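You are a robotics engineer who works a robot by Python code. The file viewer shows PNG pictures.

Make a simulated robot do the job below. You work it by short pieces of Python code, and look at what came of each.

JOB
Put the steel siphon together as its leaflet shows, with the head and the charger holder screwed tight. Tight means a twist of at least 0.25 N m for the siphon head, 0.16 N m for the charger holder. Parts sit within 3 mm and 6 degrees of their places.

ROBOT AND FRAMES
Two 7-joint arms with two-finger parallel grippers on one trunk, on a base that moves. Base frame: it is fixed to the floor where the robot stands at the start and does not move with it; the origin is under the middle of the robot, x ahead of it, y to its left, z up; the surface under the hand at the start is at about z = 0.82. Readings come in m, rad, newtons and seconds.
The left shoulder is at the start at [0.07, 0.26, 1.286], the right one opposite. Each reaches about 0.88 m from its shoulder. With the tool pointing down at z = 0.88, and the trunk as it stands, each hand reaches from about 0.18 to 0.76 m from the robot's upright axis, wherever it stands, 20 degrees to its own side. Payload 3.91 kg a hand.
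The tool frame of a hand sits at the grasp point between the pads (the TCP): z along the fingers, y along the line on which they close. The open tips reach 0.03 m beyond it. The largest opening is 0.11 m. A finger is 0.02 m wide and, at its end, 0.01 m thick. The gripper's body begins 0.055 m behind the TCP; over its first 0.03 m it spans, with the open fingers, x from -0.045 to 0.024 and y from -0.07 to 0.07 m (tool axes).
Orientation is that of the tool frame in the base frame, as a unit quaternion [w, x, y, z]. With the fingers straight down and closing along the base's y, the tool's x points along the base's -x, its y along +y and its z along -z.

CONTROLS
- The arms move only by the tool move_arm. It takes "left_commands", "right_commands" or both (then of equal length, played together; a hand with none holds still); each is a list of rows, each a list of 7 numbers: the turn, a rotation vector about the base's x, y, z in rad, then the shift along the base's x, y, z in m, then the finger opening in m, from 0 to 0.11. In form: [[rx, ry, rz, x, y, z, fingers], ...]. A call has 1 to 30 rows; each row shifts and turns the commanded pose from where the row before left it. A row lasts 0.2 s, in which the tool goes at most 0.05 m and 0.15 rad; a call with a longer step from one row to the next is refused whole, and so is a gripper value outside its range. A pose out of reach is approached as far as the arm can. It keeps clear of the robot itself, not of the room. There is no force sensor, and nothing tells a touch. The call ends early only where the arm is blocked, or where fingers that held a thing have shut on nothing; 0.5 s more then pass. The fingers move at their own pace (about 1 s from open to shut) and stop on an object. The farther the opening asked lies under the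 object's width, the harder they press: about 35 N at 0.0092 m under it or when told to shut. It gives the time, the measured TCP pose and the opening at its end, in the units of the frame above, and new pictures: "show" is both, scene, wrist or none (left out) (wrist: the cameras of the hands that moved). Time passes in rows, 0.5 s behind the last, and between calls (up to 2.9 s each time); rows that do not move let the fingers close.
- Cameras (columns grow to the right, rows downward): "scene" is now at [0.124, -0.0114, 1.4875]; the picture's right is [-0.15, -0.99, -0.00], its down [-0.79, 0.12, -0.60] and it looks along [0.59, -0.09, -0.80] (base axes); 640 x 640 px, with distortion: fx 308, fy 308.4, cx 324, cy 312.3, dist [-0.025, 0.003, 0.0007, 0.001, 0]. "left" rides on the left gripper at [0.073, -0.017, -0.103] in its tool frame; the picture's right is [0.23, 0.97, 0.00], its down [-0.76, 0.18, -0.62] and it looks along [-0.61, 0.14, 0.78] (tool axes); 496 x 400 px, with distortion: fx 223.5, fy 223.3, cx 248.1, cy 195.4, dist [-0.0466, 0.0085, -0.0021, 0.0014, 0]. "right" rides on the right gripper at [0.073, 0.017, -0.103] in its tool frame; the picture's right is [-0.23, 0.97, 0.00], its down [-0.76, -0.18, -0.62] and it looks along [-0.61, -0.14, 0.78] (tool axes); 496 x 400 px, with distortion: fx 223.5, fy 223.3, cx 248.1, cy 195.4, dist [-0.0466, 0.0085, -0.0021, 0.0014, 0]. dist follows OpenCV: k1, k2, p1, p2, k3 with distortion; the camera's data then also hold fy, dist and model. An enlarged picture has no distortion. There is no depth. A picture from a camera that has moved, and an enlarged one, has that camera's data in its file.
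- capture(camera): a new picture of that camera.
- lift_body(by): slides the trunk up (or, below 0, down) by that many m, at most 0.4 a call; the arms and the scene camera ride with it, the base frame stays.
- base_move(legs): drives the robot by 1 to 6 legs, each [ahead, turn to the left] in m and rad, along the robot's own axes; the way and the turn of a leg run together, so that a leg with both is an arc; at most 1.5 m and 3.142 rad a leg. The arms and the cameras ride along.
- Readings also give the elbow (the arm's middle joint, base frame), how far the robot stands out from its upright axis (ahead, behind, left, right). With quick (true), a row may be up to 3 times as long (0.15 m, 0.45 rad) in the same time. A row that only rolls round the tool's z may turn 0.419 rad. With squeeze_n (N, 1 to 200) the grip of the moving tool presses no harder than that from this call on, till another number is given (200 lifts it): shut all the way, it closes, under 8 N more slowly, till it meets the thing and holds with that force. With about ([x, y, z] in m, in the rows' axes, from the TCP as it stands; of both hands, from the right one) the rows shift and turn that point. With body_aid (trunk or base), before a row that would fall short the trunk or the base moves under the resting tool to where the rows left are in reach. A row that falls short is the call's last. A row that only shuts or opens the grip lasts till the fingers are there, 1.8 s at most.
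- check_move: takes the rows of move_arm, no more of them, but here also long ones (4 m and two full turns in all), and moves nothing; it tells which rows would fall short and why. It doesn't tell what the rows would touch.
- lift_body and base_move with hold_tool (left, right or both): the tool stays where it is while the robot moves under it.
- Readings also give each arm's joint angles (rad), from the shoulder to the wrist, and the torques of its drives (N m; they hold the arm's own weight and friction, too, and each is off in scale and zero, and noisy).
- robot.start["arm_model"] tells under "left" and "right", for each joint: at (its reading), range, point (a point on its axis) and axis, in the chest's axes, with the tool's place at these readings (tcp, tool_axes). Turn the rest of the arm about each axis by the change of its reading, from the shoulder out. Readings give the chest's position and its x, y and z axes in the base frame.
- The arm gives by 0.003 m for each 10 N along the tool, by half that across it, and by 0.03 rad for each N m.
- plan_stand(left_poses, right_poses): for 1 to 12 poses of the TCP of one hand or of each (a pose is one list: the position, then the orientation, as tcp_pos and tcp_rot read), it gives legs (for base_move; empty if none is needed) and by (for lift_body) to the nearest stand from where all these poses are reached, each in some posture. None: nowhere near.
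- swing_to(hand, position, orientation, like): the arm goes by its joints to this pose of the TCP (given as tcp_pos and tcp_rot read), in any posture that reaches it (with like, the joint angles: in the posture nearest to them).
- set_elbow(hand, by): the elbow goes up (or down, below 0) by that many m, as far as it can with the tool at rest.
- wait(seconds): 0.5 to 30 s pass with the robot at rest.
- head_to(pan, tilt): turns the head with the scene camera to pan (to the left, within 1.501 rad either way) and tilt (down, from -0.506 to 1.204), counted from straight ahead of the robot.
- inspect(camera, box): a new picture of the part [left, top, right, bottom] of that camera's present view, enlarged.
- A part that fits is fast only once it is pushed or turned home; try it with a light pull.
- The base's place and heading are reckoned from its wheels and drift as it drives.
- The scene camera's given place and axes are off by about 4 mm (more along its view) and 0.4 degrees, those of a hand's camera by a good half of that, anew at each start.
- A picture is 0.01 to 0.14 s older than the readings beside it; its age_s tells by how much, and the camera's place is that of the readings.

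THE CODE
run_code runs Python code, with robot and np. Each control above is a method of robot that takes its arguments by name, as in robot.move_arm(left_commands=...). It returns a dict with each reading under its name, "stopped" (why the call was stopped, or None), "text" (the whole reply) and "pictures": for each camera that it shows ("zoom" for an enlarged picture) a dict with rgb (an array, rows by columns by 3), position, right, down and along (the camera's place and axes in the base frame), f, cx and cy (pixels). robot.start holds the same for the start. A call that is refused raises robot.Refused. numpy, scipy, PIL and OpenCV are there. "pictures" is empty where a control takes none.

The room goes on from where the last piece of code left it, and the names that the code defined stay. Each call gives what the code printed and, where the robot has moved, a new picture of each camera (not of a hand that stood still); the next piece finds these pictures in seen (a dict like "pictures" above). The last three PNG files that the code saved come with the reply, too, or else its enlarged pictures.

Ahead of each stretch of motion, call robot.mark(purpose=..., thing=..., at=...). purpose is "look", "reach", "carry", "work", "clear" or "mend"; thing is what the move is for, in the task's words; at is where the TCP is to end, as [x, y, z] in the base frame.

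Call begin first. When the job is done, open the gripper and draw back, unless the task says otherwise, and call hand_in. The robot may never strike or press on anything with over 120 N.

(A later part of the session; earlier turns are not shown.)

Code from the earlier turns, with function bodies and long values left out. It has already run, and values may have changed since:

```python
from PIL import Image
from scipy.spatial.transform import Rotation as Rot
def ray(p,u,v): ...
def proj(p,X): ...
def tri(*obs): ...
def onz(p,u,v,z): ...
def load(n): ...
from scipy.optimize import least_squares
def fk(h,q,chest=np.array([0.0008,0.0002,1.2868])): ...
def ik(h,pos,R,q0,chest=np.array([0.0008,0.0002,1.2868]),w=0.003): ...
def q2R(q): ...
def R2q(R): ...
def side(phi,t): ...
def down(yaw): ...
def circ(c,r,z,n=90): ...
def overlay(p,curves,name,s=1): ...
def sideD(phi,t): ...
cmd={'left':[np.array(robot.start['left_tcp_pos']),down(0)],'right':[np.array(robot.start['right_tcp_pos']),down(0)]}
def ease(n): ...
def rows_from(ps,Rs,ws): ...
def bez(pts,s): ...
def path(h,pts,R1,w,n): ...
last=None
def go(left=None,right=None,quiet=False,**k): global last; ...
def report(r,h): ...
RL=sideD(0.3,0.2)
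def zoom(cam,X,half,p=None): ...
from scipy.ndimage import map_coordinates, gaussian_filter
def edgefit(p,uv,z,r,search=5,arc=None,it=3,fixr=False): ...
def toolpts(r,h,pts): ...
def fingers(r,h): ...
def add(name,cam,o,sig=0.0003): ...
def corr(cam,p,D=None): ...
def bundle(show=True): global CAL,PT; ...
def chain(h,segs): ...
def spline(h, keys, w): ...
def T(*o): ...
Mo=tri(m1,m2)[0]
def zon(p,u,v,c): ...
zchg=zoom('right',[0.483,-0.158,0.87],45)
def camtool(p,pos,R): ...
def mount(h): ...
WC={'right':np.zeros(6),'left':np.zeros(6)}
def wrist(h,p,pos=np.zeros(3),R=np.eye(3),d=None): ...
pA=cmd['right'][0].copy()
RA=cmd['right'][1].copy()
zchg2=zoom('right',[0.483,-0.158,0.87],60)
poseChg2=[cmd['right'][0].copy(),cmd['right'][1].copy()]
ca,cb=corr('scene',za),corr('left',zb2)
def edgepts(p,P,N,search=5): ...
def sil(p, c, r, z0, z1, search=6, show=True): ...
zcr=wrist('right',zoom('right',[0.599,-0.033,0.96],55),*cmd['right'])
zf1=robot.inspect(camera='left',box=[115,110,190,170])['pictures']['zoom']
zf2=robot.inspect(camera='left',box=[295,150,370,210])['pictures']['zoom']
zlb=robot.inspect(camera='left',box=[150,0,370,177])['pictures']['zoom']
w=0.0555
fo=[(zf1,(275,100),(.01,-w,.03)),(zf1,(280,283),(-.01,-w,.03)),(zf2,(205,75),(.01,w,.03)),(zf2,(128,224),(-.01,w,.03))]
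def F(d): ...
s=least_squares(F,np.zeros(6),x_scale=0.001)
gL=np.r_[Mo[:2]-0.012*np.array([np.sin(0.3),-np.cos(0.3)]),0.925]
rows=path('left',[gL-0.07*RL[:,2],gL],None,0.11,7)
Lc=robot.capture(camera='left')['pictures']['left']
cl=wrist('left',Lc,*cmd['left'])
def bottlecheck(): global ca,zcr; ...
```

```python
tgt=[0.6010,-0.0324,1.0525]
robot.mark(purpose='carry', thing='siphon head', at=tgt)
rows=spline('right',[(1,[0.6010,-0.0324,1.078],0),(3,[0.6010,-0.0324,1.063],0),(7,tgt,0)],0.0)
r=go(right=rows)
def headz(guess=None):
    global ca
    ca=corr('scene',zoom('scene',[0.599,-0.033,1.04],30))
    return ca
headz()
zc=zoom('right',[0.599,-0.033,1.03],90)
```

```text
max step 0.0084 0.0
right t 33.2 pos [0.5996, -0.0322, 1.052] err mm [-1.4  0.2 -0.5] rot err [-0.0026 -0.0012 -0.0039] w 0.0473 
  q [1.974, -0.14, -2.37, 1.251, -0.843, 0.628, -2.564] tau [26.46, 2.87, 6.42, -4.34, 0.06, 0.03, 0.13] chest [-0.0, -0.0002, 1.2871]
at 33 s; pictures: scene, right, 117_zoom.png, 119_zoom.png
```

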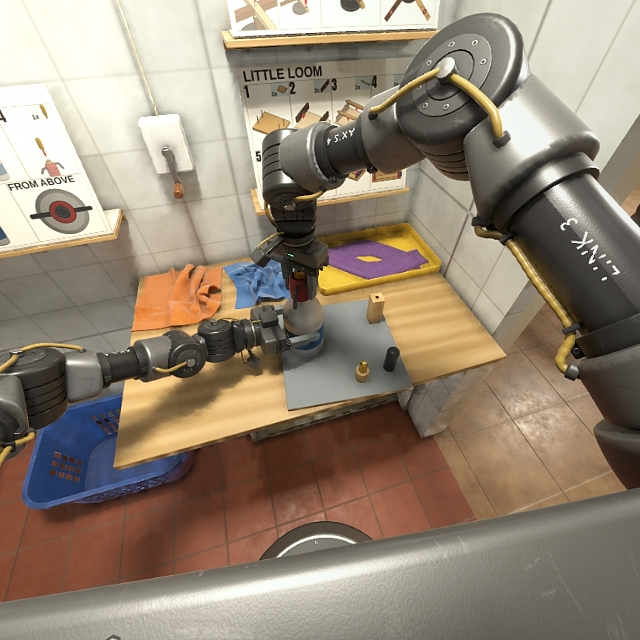

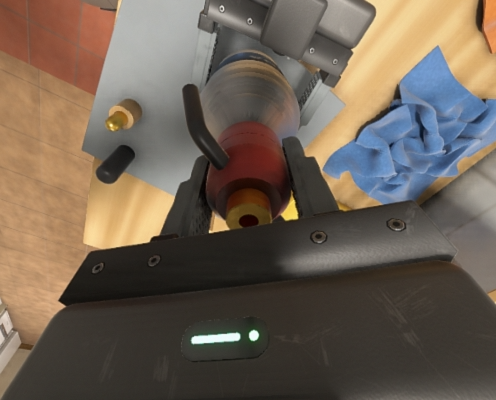

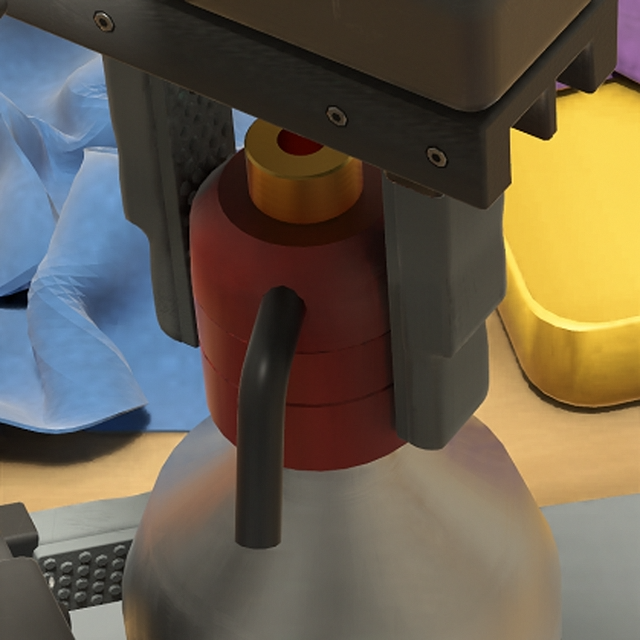

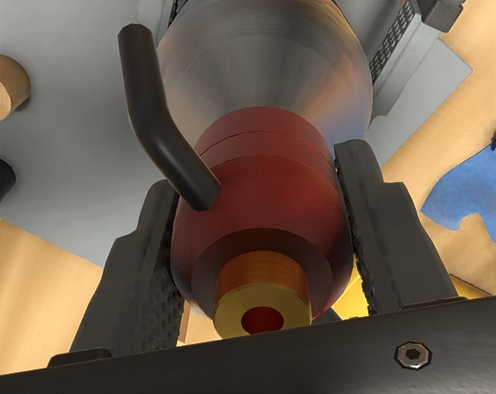

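```python
u,v=proj(seen['scene'],[0.599,-0.033,1.04])[0];BOX=[int(round(u-30)),int(round(v-30)),int(round(u-30))+60,int(round(v-30))+60]
CA=corr('scene',robot.inspect(camera='scene',box=BOX)['pictures']['zoom'])
AX=np.array([0.5997,-0.0326])
def ringz(p,c,rad,zlo,zhi,arc=(-1.2,1.2),chan=None):
    img=p['rgb'].astype(float);img=gaussian_filter(img[...,0]-img[...,1] if chan is None else chan(img),1.0)
    a0=np.arctan2(p['position'][1]-c[1],p['position'][0]-c[0]);a=a0+np.linspace(*arc,60)
    zs=np.arange(zlo,zhi,0.00005);V=[]
    for z in zs:
        uv=proj(p,np.stack([c[0]+rad*np.cos(a),c[1]+rad*np.sin(a),np.full(60,z)],1))
        V.append(map_coordinates(img,[uv[:,1],uv[:,0]],order=1,mode='nearest').mean())
    g=gaussian_filter(np.gradient(V),3);return round(float(zs[g.argmax()]),5)
def headz():
    p=dict(CA);p['rgb']=robot.inspect(camera='scene',box=BOX)['pictures']['zoom']['rgb']
    return ringz(p,AX,0.024,0.995,1.025)
def jac(h,q):
    p,R,_=fk(h,q);J=[]
    for i in range(7):
        q2=np.array(q,float);q2[i]+=1e-5;p2,R2,_=fk(h,q2)
        dR=R2@np.linalg.inv(R);J.append(np.r_[(p2-p),dR[2,1],dR[0,2],dR[1,0]]/1e-5)
    return np.array(J).T
def wrench(h,r,r0):
    J=jac(h,r[h+'_joint angles']);W=1/np.array([.6,.6,.3,.3,.06,.06,.04])
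    return np.linalg.lstsq(J.T*W[:,None],(np.array(r[h+'_joint torques'])-r0[h+'_joint torques'])*W,rcond=None)[0].round(2)
r0=r;hz0=headz();off=cmd['right'][0][2]-hz0;print('head bottom',hz0,'offset',off)
robot.mark(purpose='work', thing='siphon head', at=[0.601,-0.0324,1.047])
for i in range(3):
    r=go(right=[[0,0,0,0,0,-0.0015,0]]*2)
    hz=headz();lag=hz+off-cmd['right'][0][2]
    print('head bottom',hz,'held back mm',round(lag*1000,2),'wrench',wrench('right',r,r0))
    if lag>0.0008:break
```

```text
head bottom 1.0159 offset 0.036599999999999966
right t 34.1 pos [0.5998, -0.0324, 1.0497] err mm [-1.2  0.   0.2] rot err [-0.0026 -0.0012 -0.0039] w 0.0473 
  q [1.969, -0.138, -2.372, 1.251, -0.841, 0.625, -2.564] tau [26.03, 1.97, 5.41, -4.61, 0.05, 0.21, 0.09] chest [-0.0, -0.0003, 1.2871]
head bottom 1.01255 held back mm -0.35 wrench [ 6.05  2.65 -2.42 -0.88  1.36  0.04]
right t 34.7 pos [0.6007, -0.0321, 1.0486] err mm [-0.3  0.3  2.1] rot err [-0.0019  0.0007 -0.0039] w 0.0473 
  q [1.965, -0.14, -2.374, 1.246, -0.84, 0.625, -2.566] tau [24.73, 2.22, 6.3, -4.0, 0.26, -0.16, 0.18] chest [-0.0002, -0.0005, 1.2872]
head bottom 1.01115 held back mm 1.25 wrench [ 0.67  1.29 -3.6  -0.11 -0.08 -0.05]
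at 35 s; pictures: scene, right, 122_zoom.png, 124_zoom.png, 126_zoom.png
```

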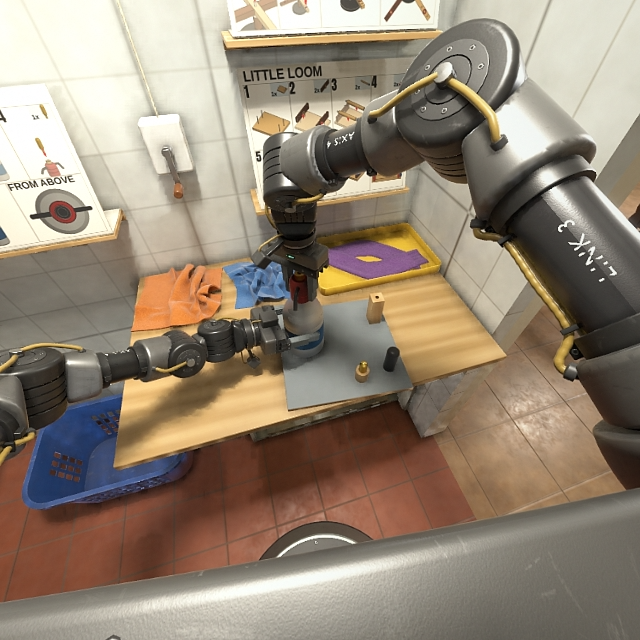

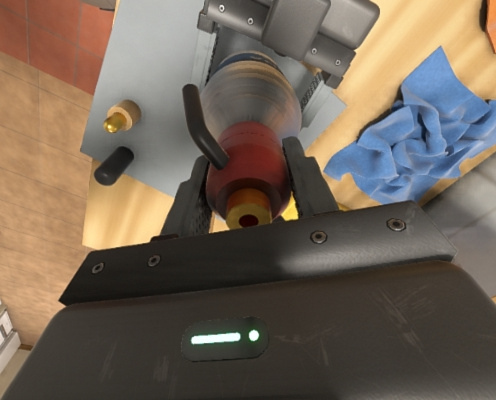

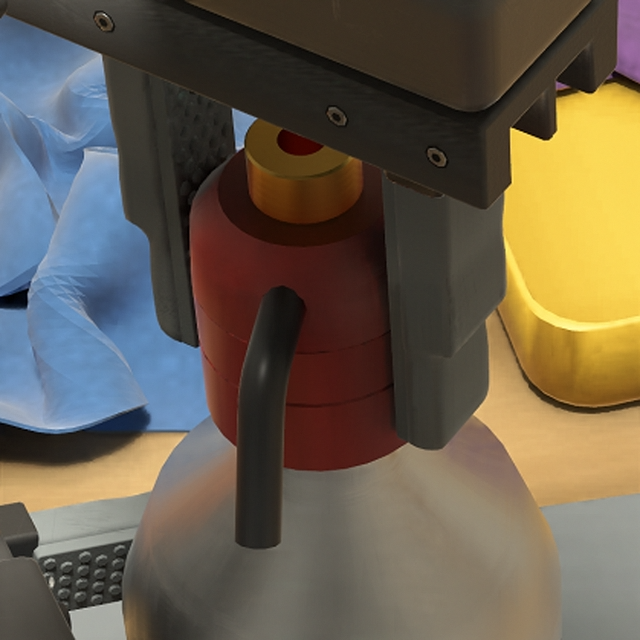

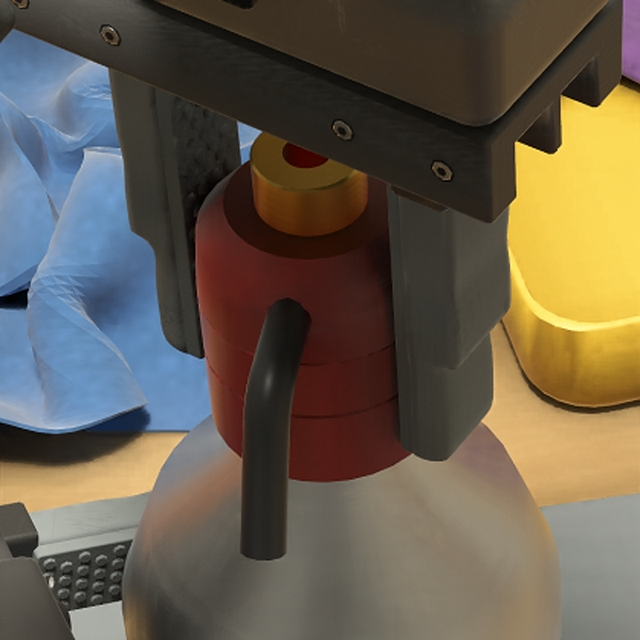

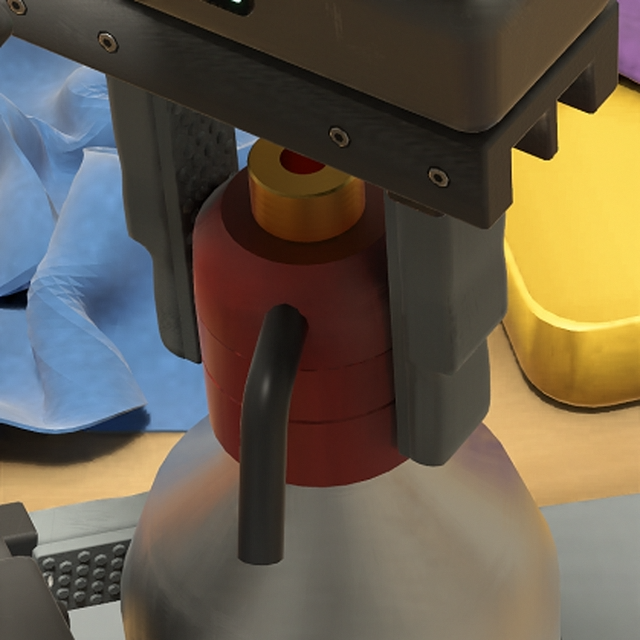

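```python
def yawerr(r): return float(Rot.from_matrix(q2R(r['right_tcp_rot'])@cmd['right'][1].T).as_rotvec()[2])
robot.mark(purpose='work', thing='siphon head', at=[0.601,-0.0324,1.044])
r=go(right=[[0,0,-0.15,0,0,-0.00008,0]]*12,squeeze_n=15)
hz=headz();print('head bottom',hz,'held back mm',round((hz+off-cmd['right'][0][2])*1000,2),'wrench',wrench('right',r,r0),yawerr(r))
zc=zoom('right',[0.599,-0.033,1.03],90)
```

```text
right t 37.5 pos [0.6011, -0.0338, 1.0479] err mm [ 0.1 -1.4  2.4] rot err [-0.0044  0.0006  0.0015] w 0.0476 
  q [1.801, -0.068, -1.998, 1.112, -1.272, 0.398, -1.04] tau [24.52, 0.19, 7.39, -2.62, 0.65, -0.05, 0.18] chest [0.0005, 0.0, 1.2865]
head bottom 1.0107 held back mm 1.76 wrench [-7.55  2.2  -3.08  0.23 -1.78 -0.05] 0.001538676993678281
at 38 s; pictures: scene, right, 129_zoom.png, 131_zoom.png
```

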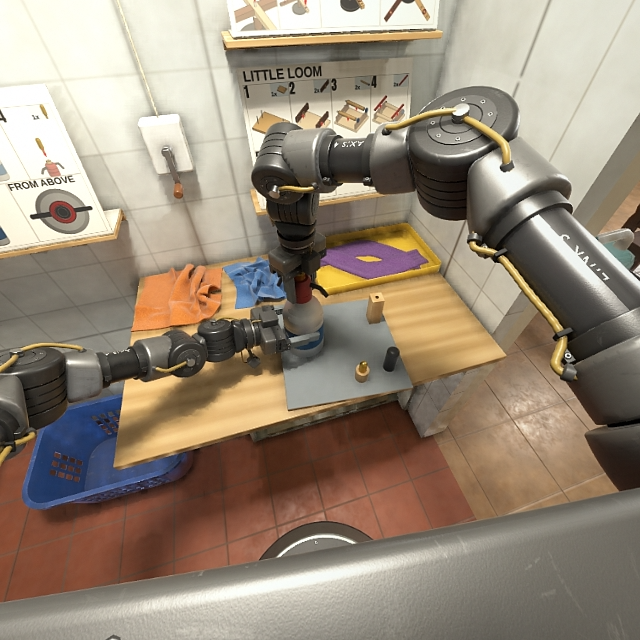

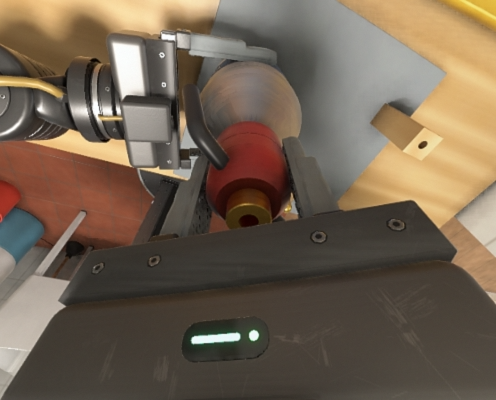

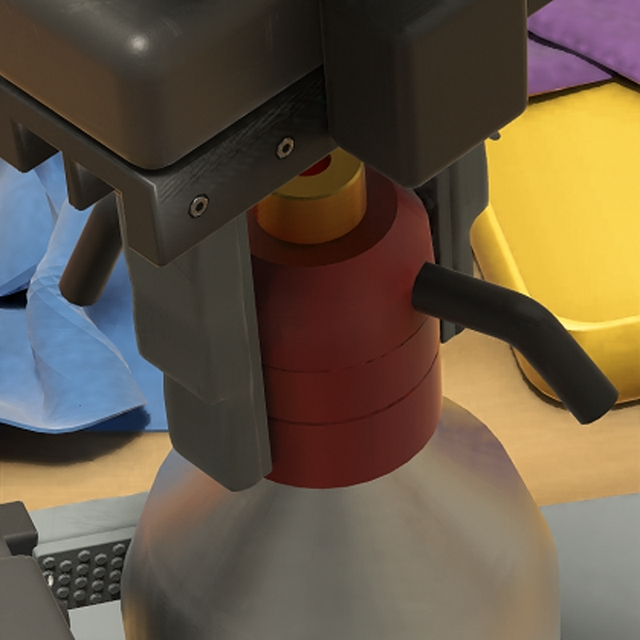

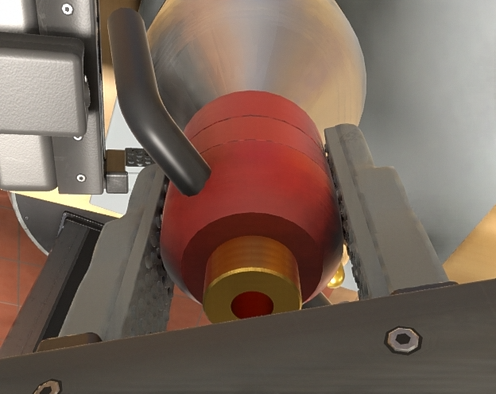

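```python
for i in range(2):
    r=go(right=[[0,0,-0.15,0,0,-0.00005,0]]*12)
    hz=headz();print('head bottom',hz,'held back mm',round((hz+off-cmd['right'][0][2])*1000,2),'wrench',wrench('right',r,r0),yawerr(r))
    if r['right_joint torques'][6]>0.35 or r['stopped']:break
zc=zoom('right',[0.599,-0.033,1.03],90)
```

```text
right t 40.3 pos [0.5984, -0.032, 1.047] err mm [-2.6  0.4  2.1] rot err [-0.0017  0.0011  0.0011] w 0.0476 
  q [1.81, -0.07, -2.016, 1.119, -1.255, 0.414, 0.771] tau [24.1, 0.7, 7.1, -1.63, 0.16, 0.18, 0.2] chest [0.0003, 0.0003, 1.2867]
head bottom 1.0103 held back mm 1.96 wrench [-13.93  -1.61  -3.12   1.01  -2.76  -0.07] 0.001080114632610181
right t 43.1 pos [0.6007, -0.0327, 1.0458] err mm [-0.3 -0.3  1.5] rot err [ 0.0022 -0.0018 -0.0017] w 0.0476 
  q [1.796, -0.065, -1.99, 1.108, -1.276, 0.393, 2.553] tau [23.36, 0.18, 6.79, -2.12, 0.11, -0.02, 0.2] chest [0.0003, 0.0003, 1.287]
head bottom 1.00955 held back mm 1.81 wrench [-9.3   1.27 -4.4   0.01 -1.92 -0.07] -0.0016578177230778064
at 43 s; pictures: scene, right, 134_zoom.png, 136_zoom.png, 138_zoom.png
```

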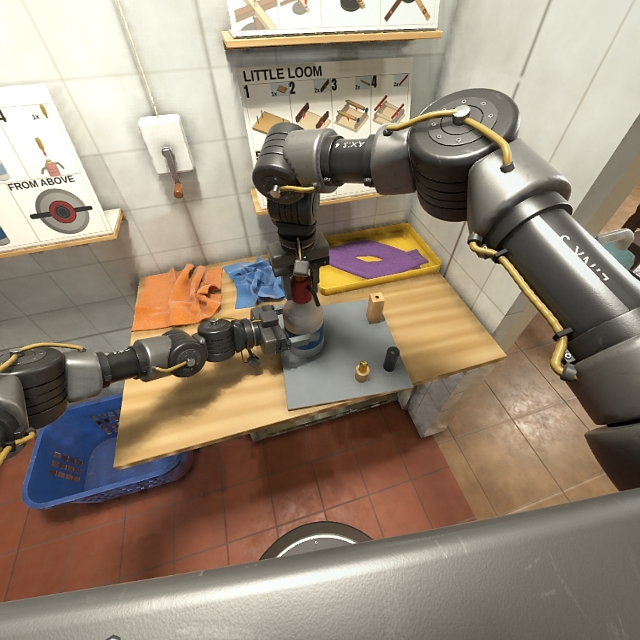

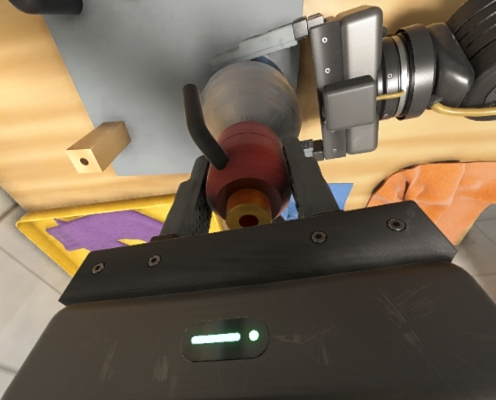

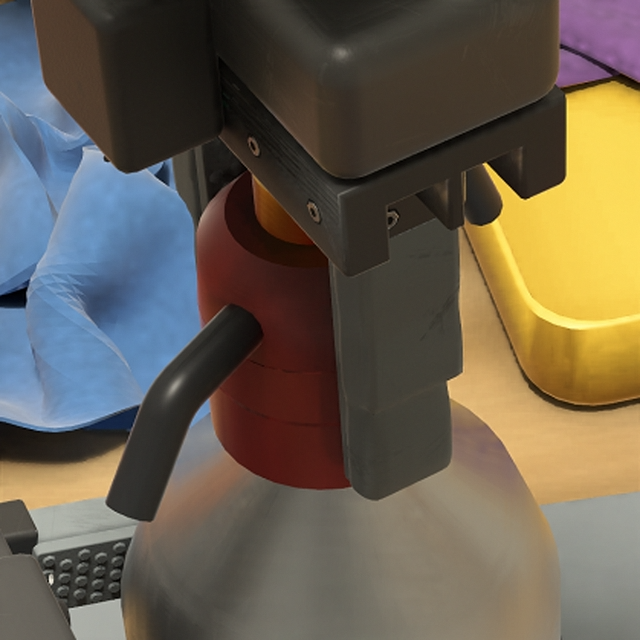

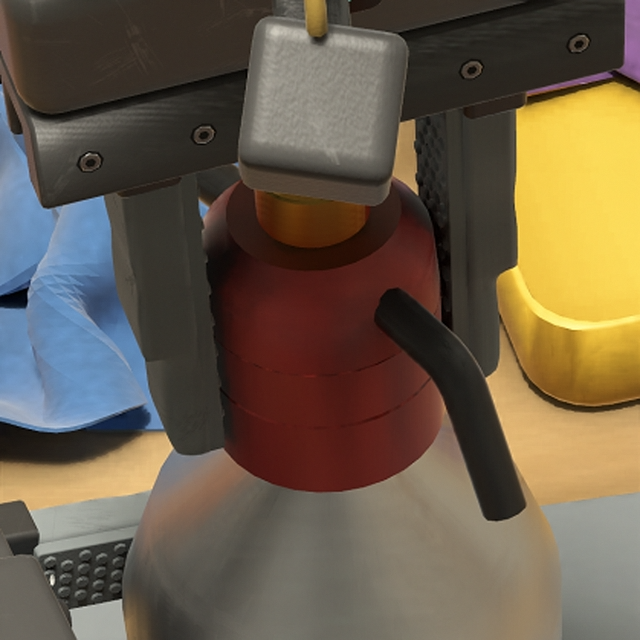

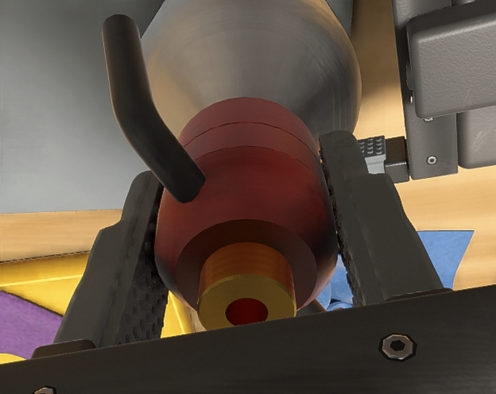

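```python
def regrip(delta,z,wopen,lift,sq,thing,xy=(0.6010,-0.0326)):
    tgt=[xy[0],xy[1],z];up=[xy[0],xy[1],z+lift]
    robot.mark(purpose='reach', thing=thing, at=tgt)
    n=int(np.ceil(delta/0.4));p=cmd['right'][0]
    d=np.array(up)-p
    rows=[[0,0,0,0,0,0,wopen]]+[[0,0,0,*(d*f),wopen] for f in (0.45,0.5)]+[[0,0,0.1,*(d*0.05),wopen]]
    rows+=[[0,0,(delta-0.2)/n,0,0,0,wopen]]*n
    rows+=[[0,0,0.1,0,0,-0.05*lift,wopen]]+[[0,0,0,0,0,-f*lift,wopen] for f in (0.45,0.4,0.1)]
    return go(right=rows,squeeze_n=sq)
r=regrip(4.15,1.0463,0.066,0.053,11,'siphon head')
print(headz())
zc=zoom('right',[0.599,-0.033,1.03],90)
cw=wrist('right',zc,*cmd['right'])
edgefit(cw,proj(cw,[0.601,-0.0326,1.0733])[0],1.0733,0.00475,search=7)
```

```text
right t 47.8 pos [0.6013, -0.0327, 1.0448] err mm [ 0.3 -0.1 -1.5] rot err [-0.0033 -0.0023  0.0026] w 0.0664 
  q [1.904, -0.106, -2.239, 1.201, -1.012, 0.552, -1.428] tau [26.19, 1.58, 6.52, -3.88, 0.05, 0.1, 0.19] chest [0.0007, 0.0005, 1.2863]
1.0102
fit [ 0.6022 -0.032   1.0733] r 0.00611 uv [261.  290.3] mad mm 0.353
at 48 s; pictures: scene, right, 141_zoom.png, 143_zoom.png
```

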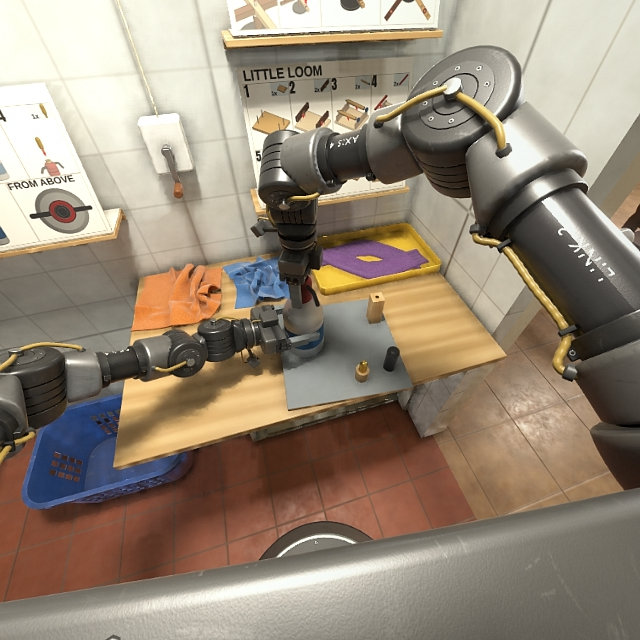

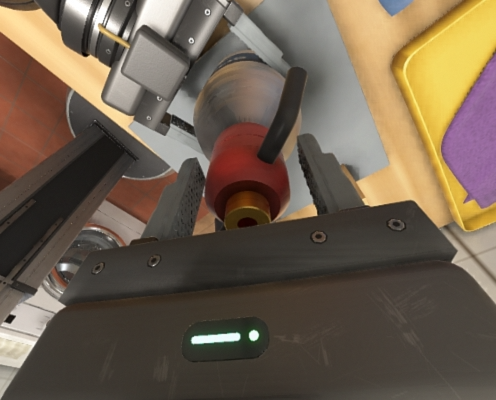

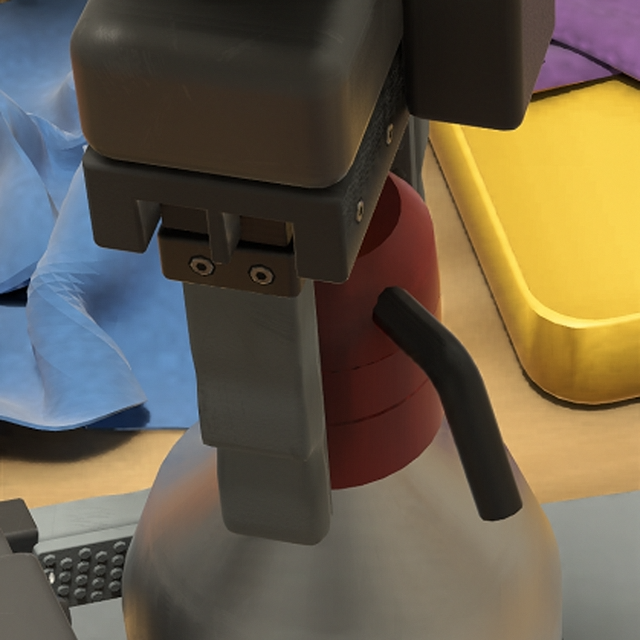

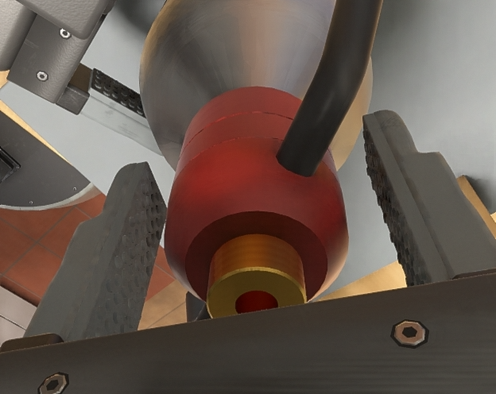

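```python
robot.mark(purpose='work', thing='siphon head', at=[0.601,-0.0326,1.045])
r=go(right=[[0,0,0,0,0,0,0.0]],squeeze_n=12)
for i in range(3):
    r=go(right=[[0,0,-0.143,0,0,-0.00005,0]]*10)
    hz=headz();print('head bottom',hz,'held back mm',round((hz+off-cmd['right'][0][2])*1000,2),yawerr(r))
    if r['right_joint torques'][6]>0.35 or r['stopped']:break
zc=zoom('right',[0.599,-0.033,1.03],90)
```

```text
right t 49.7 pos [0.6001, -0.0314, 1.0458] err mm [-0.9  1.2 -0.5] rot err [-0.0016 -0.0011  0.0026] w 0.0476 
  q [1.904, -0.106, -2.238, 1.204, -1.011, 0.55, -1.426] tau [26.85, 2.86, 6.21, -3.26, -0.5, 0.06, 0.14] chest [0.0006, 0.0006, 1.2863]
right t 52.0 pos [0.6005, -0.0318, 1.0454] err mm [-0.5  0.8 -0.4] rot err [-0.0015  0.0042  0.0012] w 0.0476 
  q [1.796, -0.07, -2.005, 1.108, -1.265, 0.403, -0.159] tau [27.1, 0.69, 7.76, -3.08, -0.08, 0.0, 0.22] chest [-0.0001, 0.0002, 1.2879]
head bottom 1.0084 held back mm -0.8 0.0011616014749630896
right t 54.4 pos [0.6008, -0.0328, 1.0438] err mm [-0.2 -0.2 -1.5] rot err [0.0029 0.0027 0.003 ] w 0.0476 
  q [1.794, -0.063, -1.997, 1.115, -1.265, 0.394, 1.267] tau [25.21, 0.05, 7.24, -2.56, 0.01, -0.04, 0.17] chest [-0.0003, 0.0001, 1.2874]
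head bottom 1.00855 held back mm -0.15 0.0029870540134910675
right t 56.9 pos [0.6005, -0.0323, 1.0434] err mm [-0.5  0.3 -1.4] rot err [ 0.0021 -0.0019 -0.    ] w 0.0476 
  q [1.766, -0.058, -1.93, 1.091, -1.326, 0.342, 2.663] tau [24.67, 0.21, 6.82, -2.63, 0.48, -0.34, 0.21] chest [-0.0005, 0.0004, 1.285]
head bottom 1.0089 held back mm 0.7 -1.7990274263565552e-05
at 57 s; pictures: scene, right, 149_zoom.png, 151_zoom.png, 153_zoom.png
```

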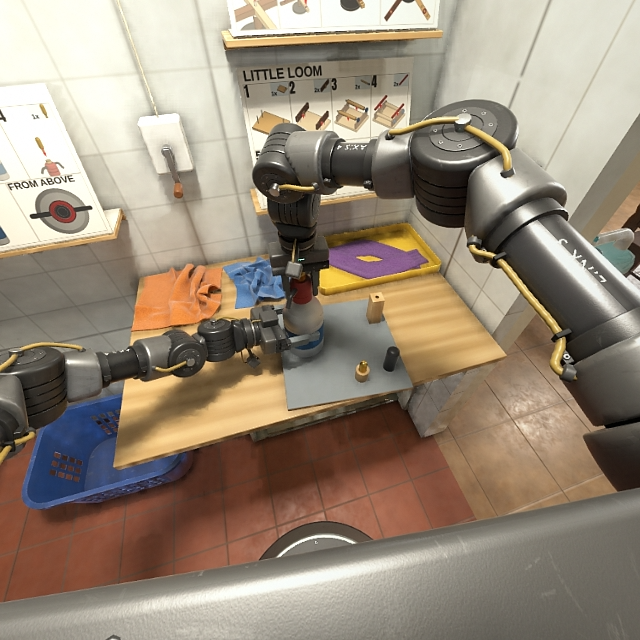

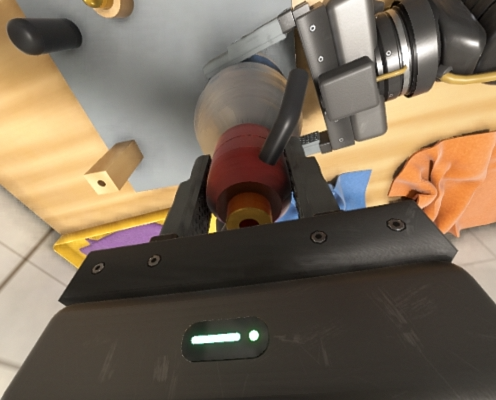

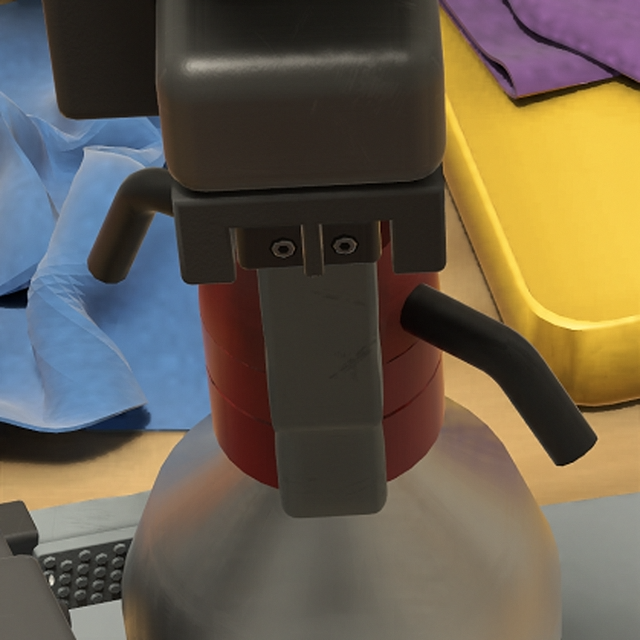

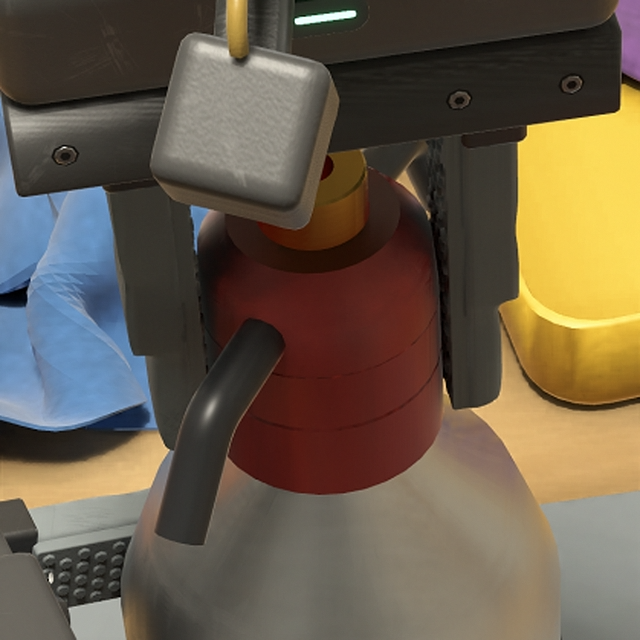

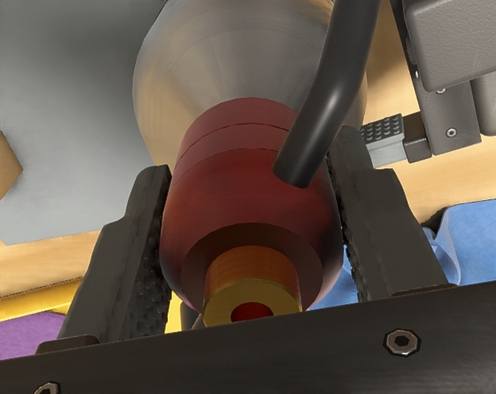

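```python
Lref=robot.capture(camera='left')['pictures']['left']
r=regrip(5.5,1.0458,0.066,0.053,12,'siphon head',xy=(0.6010,-0.0326))
print('free',headz())
robot.mark(purpose='work', thing='siphon head', at=[0.601,-0.0326,1.044])
r=go(right=[[0,0,0,0,0,0,0.0]],squeeze_n=12)
assert 0.046<r['right_width']<0.049
for i in range(4):
    r=go(right=[[0,0,-0.275,0,0,-0.0001,0]]*5,quick=True)
    hz=headz();print('head bottom',hz,'held back mm',round((hz+off-cmd['right'][0][2])*1000,2),yawerr(r))
    if r['right_joint torques'][6]>0.33 or r['stopped']:break
zc=zoom('right',[0.599,-0.033,1.03],90)
Lnow=robot.inspect(camera='left',box=[100,0,420,258])
```

```text
right t 62.1 pos [0.6005, -0.0333, 1.0428] err mm [-0.5 -0.7 -3. ] rot err [-0.003   0.0033  0.0038] w 0.0658 
  q [1.955, -0.138, -2.372, 1.243, -0.841, 0.62, -2.534] tau [26.69, 2.6, 6.18, -3.78, 0.05, 0.04, 0.18] chest [-0.0, 0.0008, 1.2846]
free 1.0091
right t 63.8 pos [0.6002, -0.0332, 1.0429] err mm [-0.8 -0.6 -2.9] rot err [-0.003   0.0033  0.0038] w 0.0474 
  q [1.955, -0.14, -2.374, 1.241, -0.841, 0.621, -2.534] tau [25.61, 2.45, 5.78, -4.53, 0.04, 0.09, 0.09] chest [-0.0003, 0.0007, 1.2846]
right t 65.5 pos [0.6, -0.0331, 1.0426] err mm [-1.  -0.5 -2.7] rot err [-0.002   0.0035 -0.0034] w 0.0474 
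  q [1.81, -0.073, -2.042, 1.122, -1.229, 0.426, -1.4] tau [27.52, 1.8, 7.62, -3.09, 0.5, -0.5, 0.23] chest [0.0, -0.0004, 1.2872]
head bottom 1.00835 held back mm -0.35 -0.0033790027387327086
right t 66.9 pos [0.6002, -0.0318, 1.0425] err mm [-0.8  0.8 -2.3] rot err [ 0.0026  0.0036 -0.    ] w 0.0474 
  q [1.794, -0.065, -2.004, 1.114, -1.26, 0.4, -0.049] tau [27.59, 1.62, 7.12, -4.12, 0.2, -0.72, 0.19] chest [0.0003, -0.0003, 1.2868]
head bottom 1.00785 held back mm -0.35 -2.0274112440782477e-05
right t 68.3 pos [0.6005, -0.0315, 1.042] err mm [-0.5  1.1 -2.3] rot err [ 0.0013 -0.0015 -0.0015] w 0.0474 
  q [1.791, -0.065, -1.998, 1.115, -1.264, 0.391, 1.33] tau [27.49, 1.34, 7.28, -3.86, 0.17, -0.6, 0.15] chest [0.0004, -0.0003, 1.287]
head bottom 1.007 held back mm -0.7 -0.0014788335994364629
right t 69.7 pos [0.6013, -0.0347, 1.041] err mm [ 0.3 -2.1 -2.8] rot err [-0.002  -0.0001 -0.    ] w 0.0474 
  q [1.773, -0.061, -1.957, 1.1, -1.304, 0.356, 2.681] tau [26.77, 0.22, 8.18, -2.86, 0.26, -0.12, 0.19] chest [0.0008, 0.0005, 1.2868]
head bottom 1.00695 held back mm -0.25 -1.7990280254642175e-05
at 70 s; pictures: scene, 166_zoom.png, 168_zoom.png, 169_zoom.png
```

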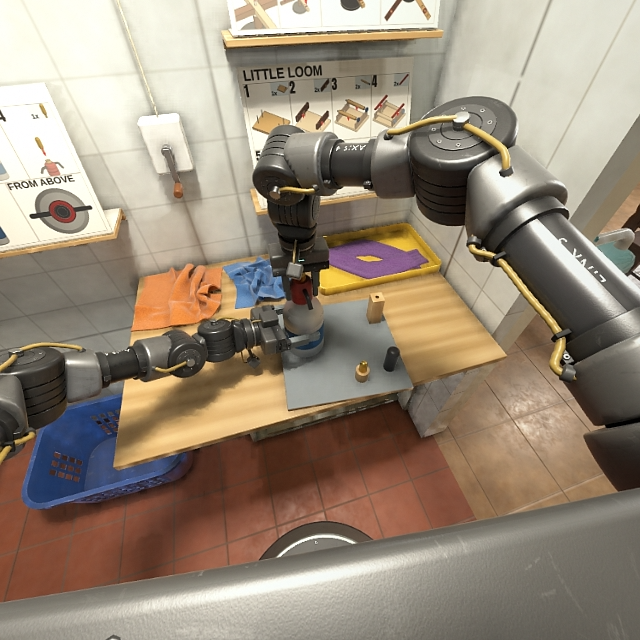

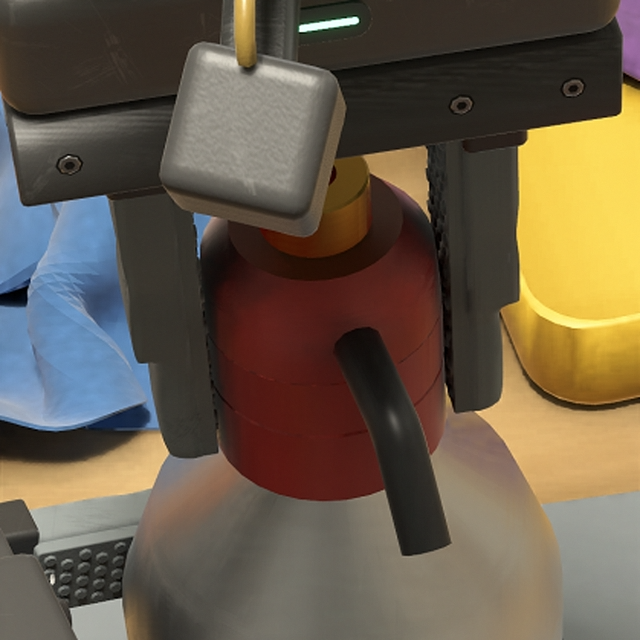

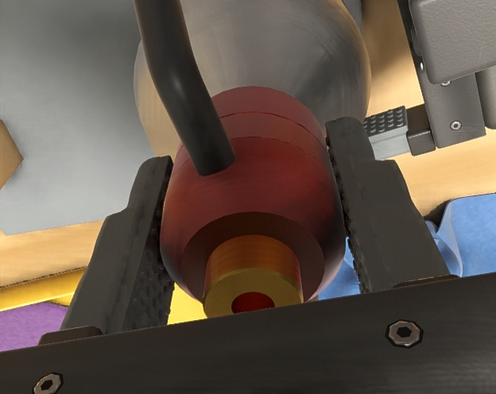

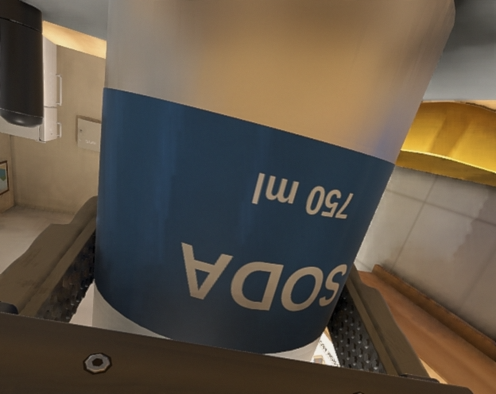

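```python
r=regrip(4.0,1.0450,0.066,0.053,12,'siphon head',xy=(0.6010,-0.0326))
print('free',headz())
zref=robot.inspect(camera='right',box=[150,60,350,221])['pictures']['zoom']
robot.mark(purpose='work', thing='siphon head', at=[0.601,-0.0326,1.042])
r=go(right=[[0,0,0,0,0,0,0.0]],squeeze_n=12)
assert 0.046<r['right_width']<0.049
for n in (7,7,5,5,4):
    r=go(right=[[0,0,-0.148,0,0,-0.00005,0]]*n)
    hz=headz();print('head bottom',hz,yawerr(r))
    if r['right_joint torques'][6]>0.33 or r['stopped']:break
znow=robot.inspect(camera='right',box=[150,60,350,221])['pictures']['zoom']
Image.fromarray(np.hstack([zref['rgb'],znow['rgb']])).save('o1.png')
Image.fromarray(robot.inspect(camera='scene',box=BOX)['pictures']['zoom']['rgb']).save('o2.png')
```

```text
right t 74.2 pos [0.6019, -0.0322, 1.0424] err mm [ 0.9  0.4 -2.6] rot err [-0.0036 -0.0018 -0.0027] w 0.0663 
  q [1.887, -0.101, -2.218, 1.192, -1.035, 0.534, -1.154] tau [26.78, 1.81, 6.86, -3.35, 0.05, 0.01, 0.18] chest [0.0001, -0.0001, 1.2879]
free 1.00525
right t 75.9 pos [0.6007, -0.0322, 1.0421] err mm [-0.3  0.4 -2.9] rot err [-0.0036  0.0027  0.0017] w 0.0473 
  q [1.887, -0.105, -2.22, 1.189, -1.035, 0.538, -1.155] tau [26.63, 2.63, 6.18, -3.04, -0.44, -0.16, 0.18] chest [0.0002, 0.0002, 1.2879]
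right t 77.9 pos [0.5998, -0.0323, 1.0417] err mm [-1.2  0.3 -2.9] rot err [-0.0018  0.0041  0.0015] w 0.0473 
  q [1.791, -0.068, -2.0, 1.103, -1.269, 0.394, -0.269] tau [24.65, -0.39, 8.21, -2.37, 0.21, 0.34, 0.21] chest [-0.0, -0.0003, 1.2879]
head bottom 1.0048 0.0014907798747451533
right t 79.8 pos [0.6, -0.0332, 1.0422] err mm [-1.  -0.6 -2.1] rot err [0.0011 0.0017 0.0003] w 0.0473 
  q [1.799, -0.066, -2.014, 1.121, -1.251, 0.403, 0.782] tau [25.22, -0.93, 8.22, -2.61, 0.62, -0.07, 0.23] chest [0.001, -0.0011, 1.2858]
head bottom 1.00505 0.00033896214770886646
right t 81.4 pos [0.5992, -0.0348, 1.0398] err mm [-1.8 -2.2 -4.2] rot err [-0.0028  0.0005  0.0002] w 0.0473 
  q [1.787, -0.063, -1.984, 1.114, -1.278, 0.38, 1.51] tau [25.22, 0.03, 8.7, -1.82, 0.74, 0.01, 0.18] chest [0.0007, -0.0012, 1.2853]
head bottom 1.0063 0.0001760308041616538
right t 82.8 pos [0.5989, -0.0344, 1.0396] err mm [-2.1 -1.8 -4.2] rot err [-0.001   0.0039  0.0014] w 0.0473 
  q [1.794, -0.068, -2.007, 1.115, -1.26, 0.398, 2.255] tau [24.49, 0.7, 7.52, -3.27, 0.88, -0.35, 0.17] chest [0.0005, -0.0009, 1.286]
head bottom 1.00565 0.0013553582560152226
right t 84.1 pos [0.6005, -0.033, 1.0406] err mm [-0.5 -0.4 -3. ] rot err [-0.0017  0.0081  0.012 ] w 0.0476 
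  q [1.772, -0.066, -1.967, 1.086, -1.3, 0.372, 2.805] tau [24.56, -0.01, 7.9, -2.05, 0.28, 0.36, 0.45] chest [-0.0, -0.0008, 1.2873]
head bottom 1.0026 0.01195903332607362
at 84 s; pictures: scene, right, o1.png, o2.png
```

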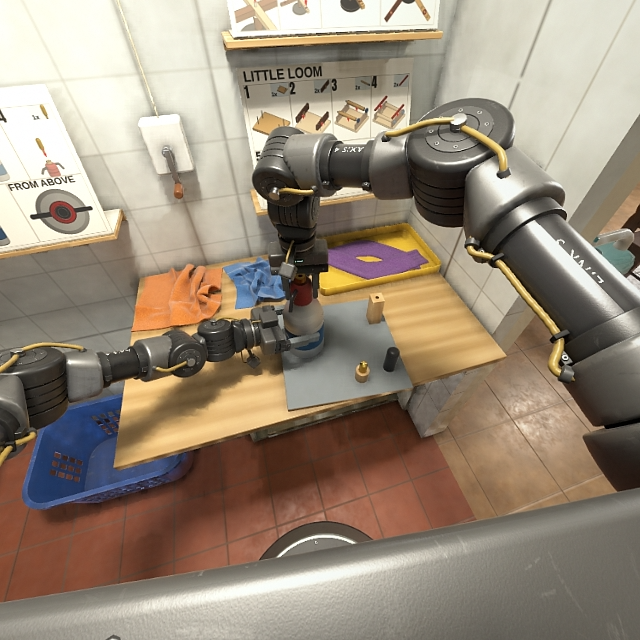

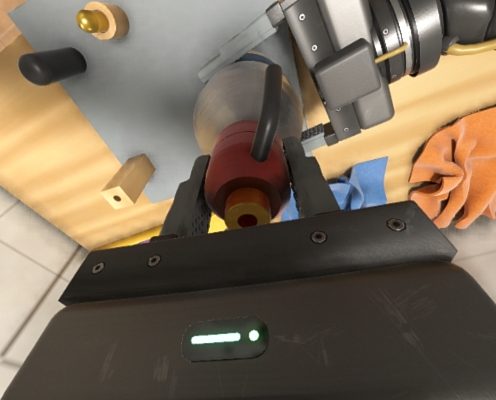

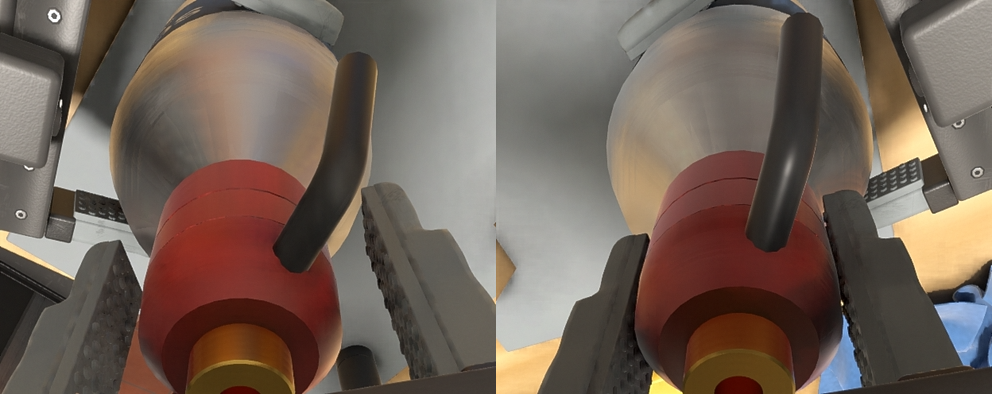

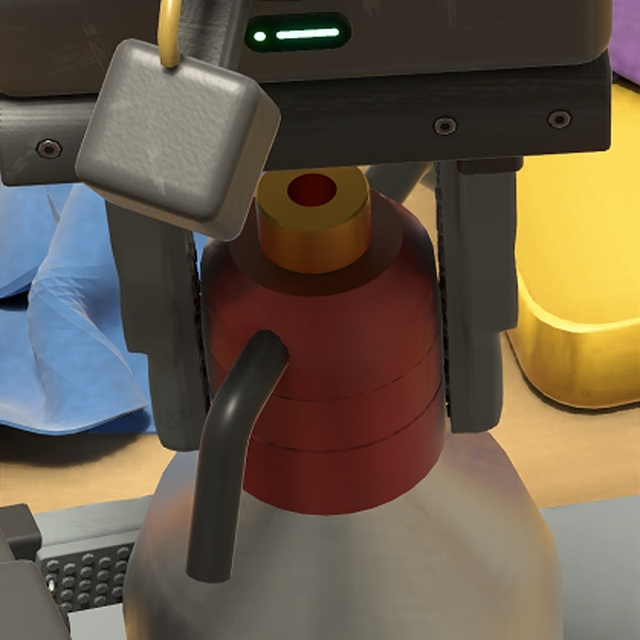

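```python
rows=[[0,0,0,0,0,0,0.0]]+[[0,0,-0.04,0,0,0,0]]*3
print(robot.check_move(right_commands=rows)['text'])
robot.mark(purpose='work', thing='siphon head', at=[0.6005,-0.033,1.0405])
r=go(right=rows,squeeze_n=22)
print(yawerr(r),r['left_joint torques'])
znow2=robot.inspect(camera='right',box=[150,60,350,221])['pictures']['zoom']
Image.fromarray(np.hstack([znow['rgb'],znow2['rgb']])).save('o1.png')
Image.fromarray(np.hstack([Lref['rgb'],robot.capture(camera='left')['pictures']['left']['rgb']])).save('o2.png')
Image.fromarray(robot.inspect(camera='scene',box=BOX)['pictures']['zoom']['rgb']).save('o3.png')
```

```text
every row is in reach
right t 85.1 pos [0.6001, -0.0333, 1.0405] err mm [-0.9 -0.7 -3.1] rot err [-0.0018  0.0022  0.0258] w 0.0479 
  q [1.761, -0.061, -1.939, 1.086, -1.321, 0.344, 2.902] tau [24.9, 0.54, 7.79, -2.03, 0.07, 0.36, 0.89] chest [-0.0001, -0.001, 1.2874]
0.02575852197394091 [18.38, -1.6, 8.4, 0.39, 2.66, -0.38, 0.06]
at 85 s; pictures: scene, right, o1.png, o2.png, o3.png
```

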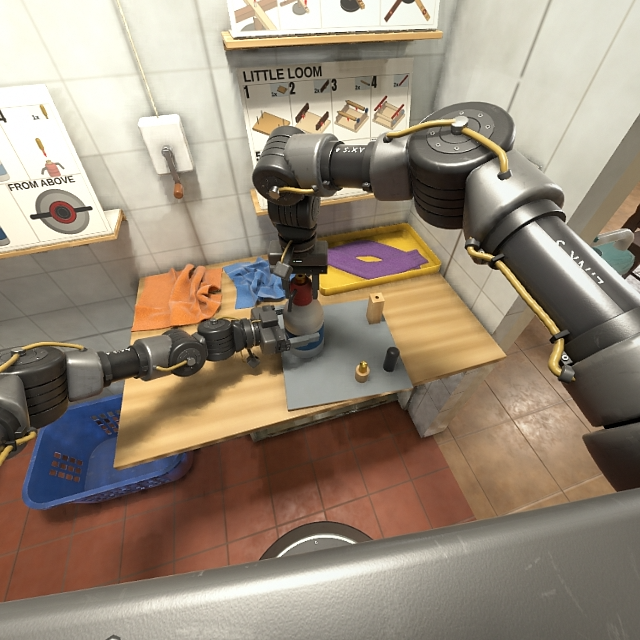

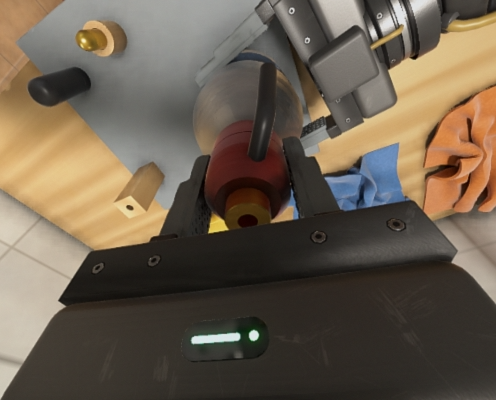

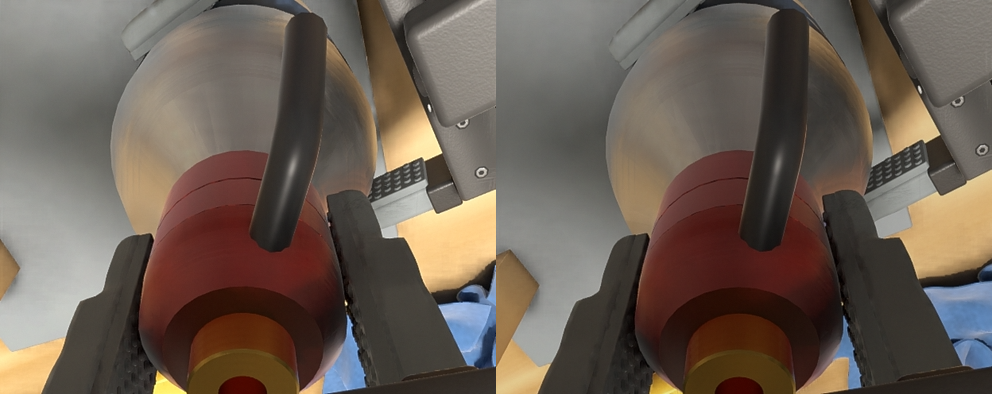

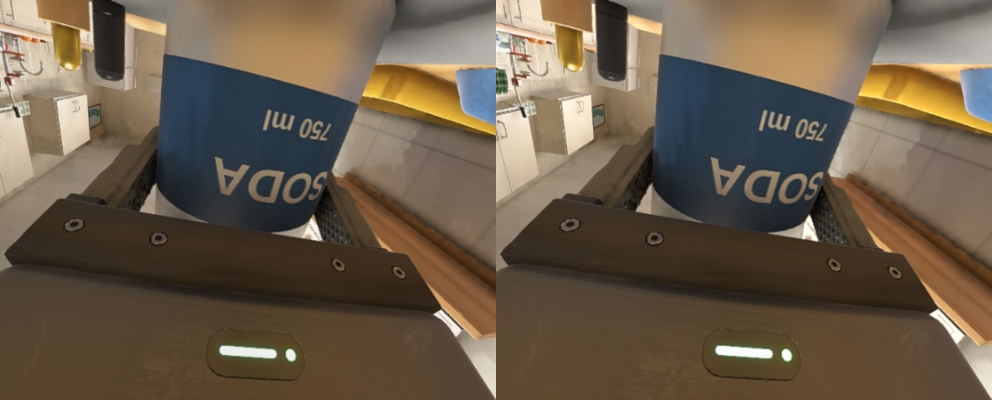

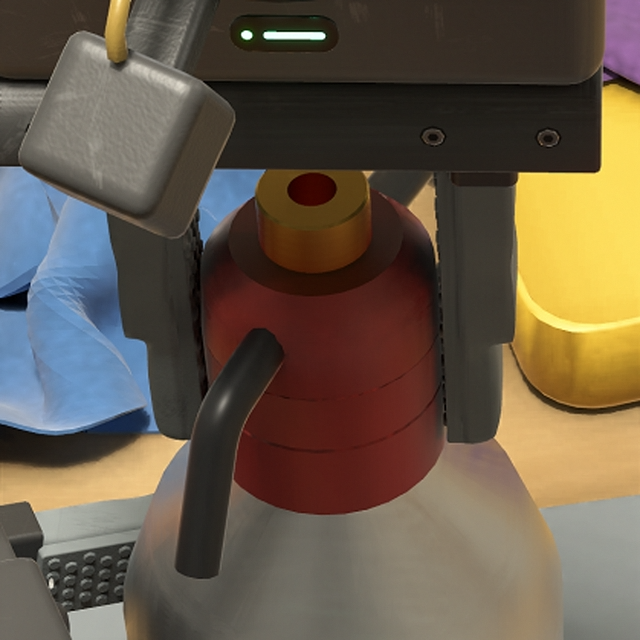

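```python
cs=corr('scene',zoom('scene',[0.49,-0.195,0.865],32))
k1,K1,rk=edgefit(cs,proj(cs,[0.484,-0.158,0.829])[0],0.829,0.0165,search=10,arc=(-1.2,1.2))
k2,K2,rk2=edgefit(cs,proj(cs,[0.502,-0.231,0.829])[0],0.829,0.0145,search=10,arc=(-1.2,1.2))
cw2=wrist('right',zchg2,*poseChg2);cw1=wrist('right',zchg,pA,RA)
k3,K3,_=edgefit(cw2,(290,172),0.858,0.0165,search=8,arc=(-1.6,1.6))
k4,K4,_=edgefit(cw1,(287,198),0.858,0.0165,search=8,arc=(-1.9,1.9))
print(tri(k3,k4))
cl=wrist('left',robot.inspect(camera='left',box=[25,0,150,100])['pictures']['zoom'],*cmd['left'])
cur=[circ(K1,rk,0.829),circ(K1,rk,0.858),circ(K1,0.009,0.885),circ(K2,rk2,0.829),circ(K2,rk2,0.89),np.array([[*K1[:2],0.86],[*K1[:2],0.895]]),np.array([[*K2[:2],0.83],[*K2[:2],0.90]])]
overlay(cs,cur,'o1.png',2);overlay(cl,cur,'o2.png',2);overlay(cw2,cur[:3]+cur[5:6],'o3.png',1)
```

```text
fit [ 0.4823 -0.1577  0.829 ] r 0.01714 uv [156.1 426.8] mad mm 0.089
fit [ 0.4997 -0.2314  0.829 ] r 0.01508 uv [428.1 326.8] mad mm 0.034
fit [ 0.4836 -0.1607  0.858 ] r 0.01627 uv [284.5 173.3] mad mm 0.292
fit [ 0.4838 -0.1584  0.858 ] r 0.01639 uv [288.1 205.1] mad mm 0.061
(array([ 0.4819, -0.1585,  0.8621]), [0.001, 0.001])
at 85 s; pictures: o1.png, o2.png, o3.png
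```

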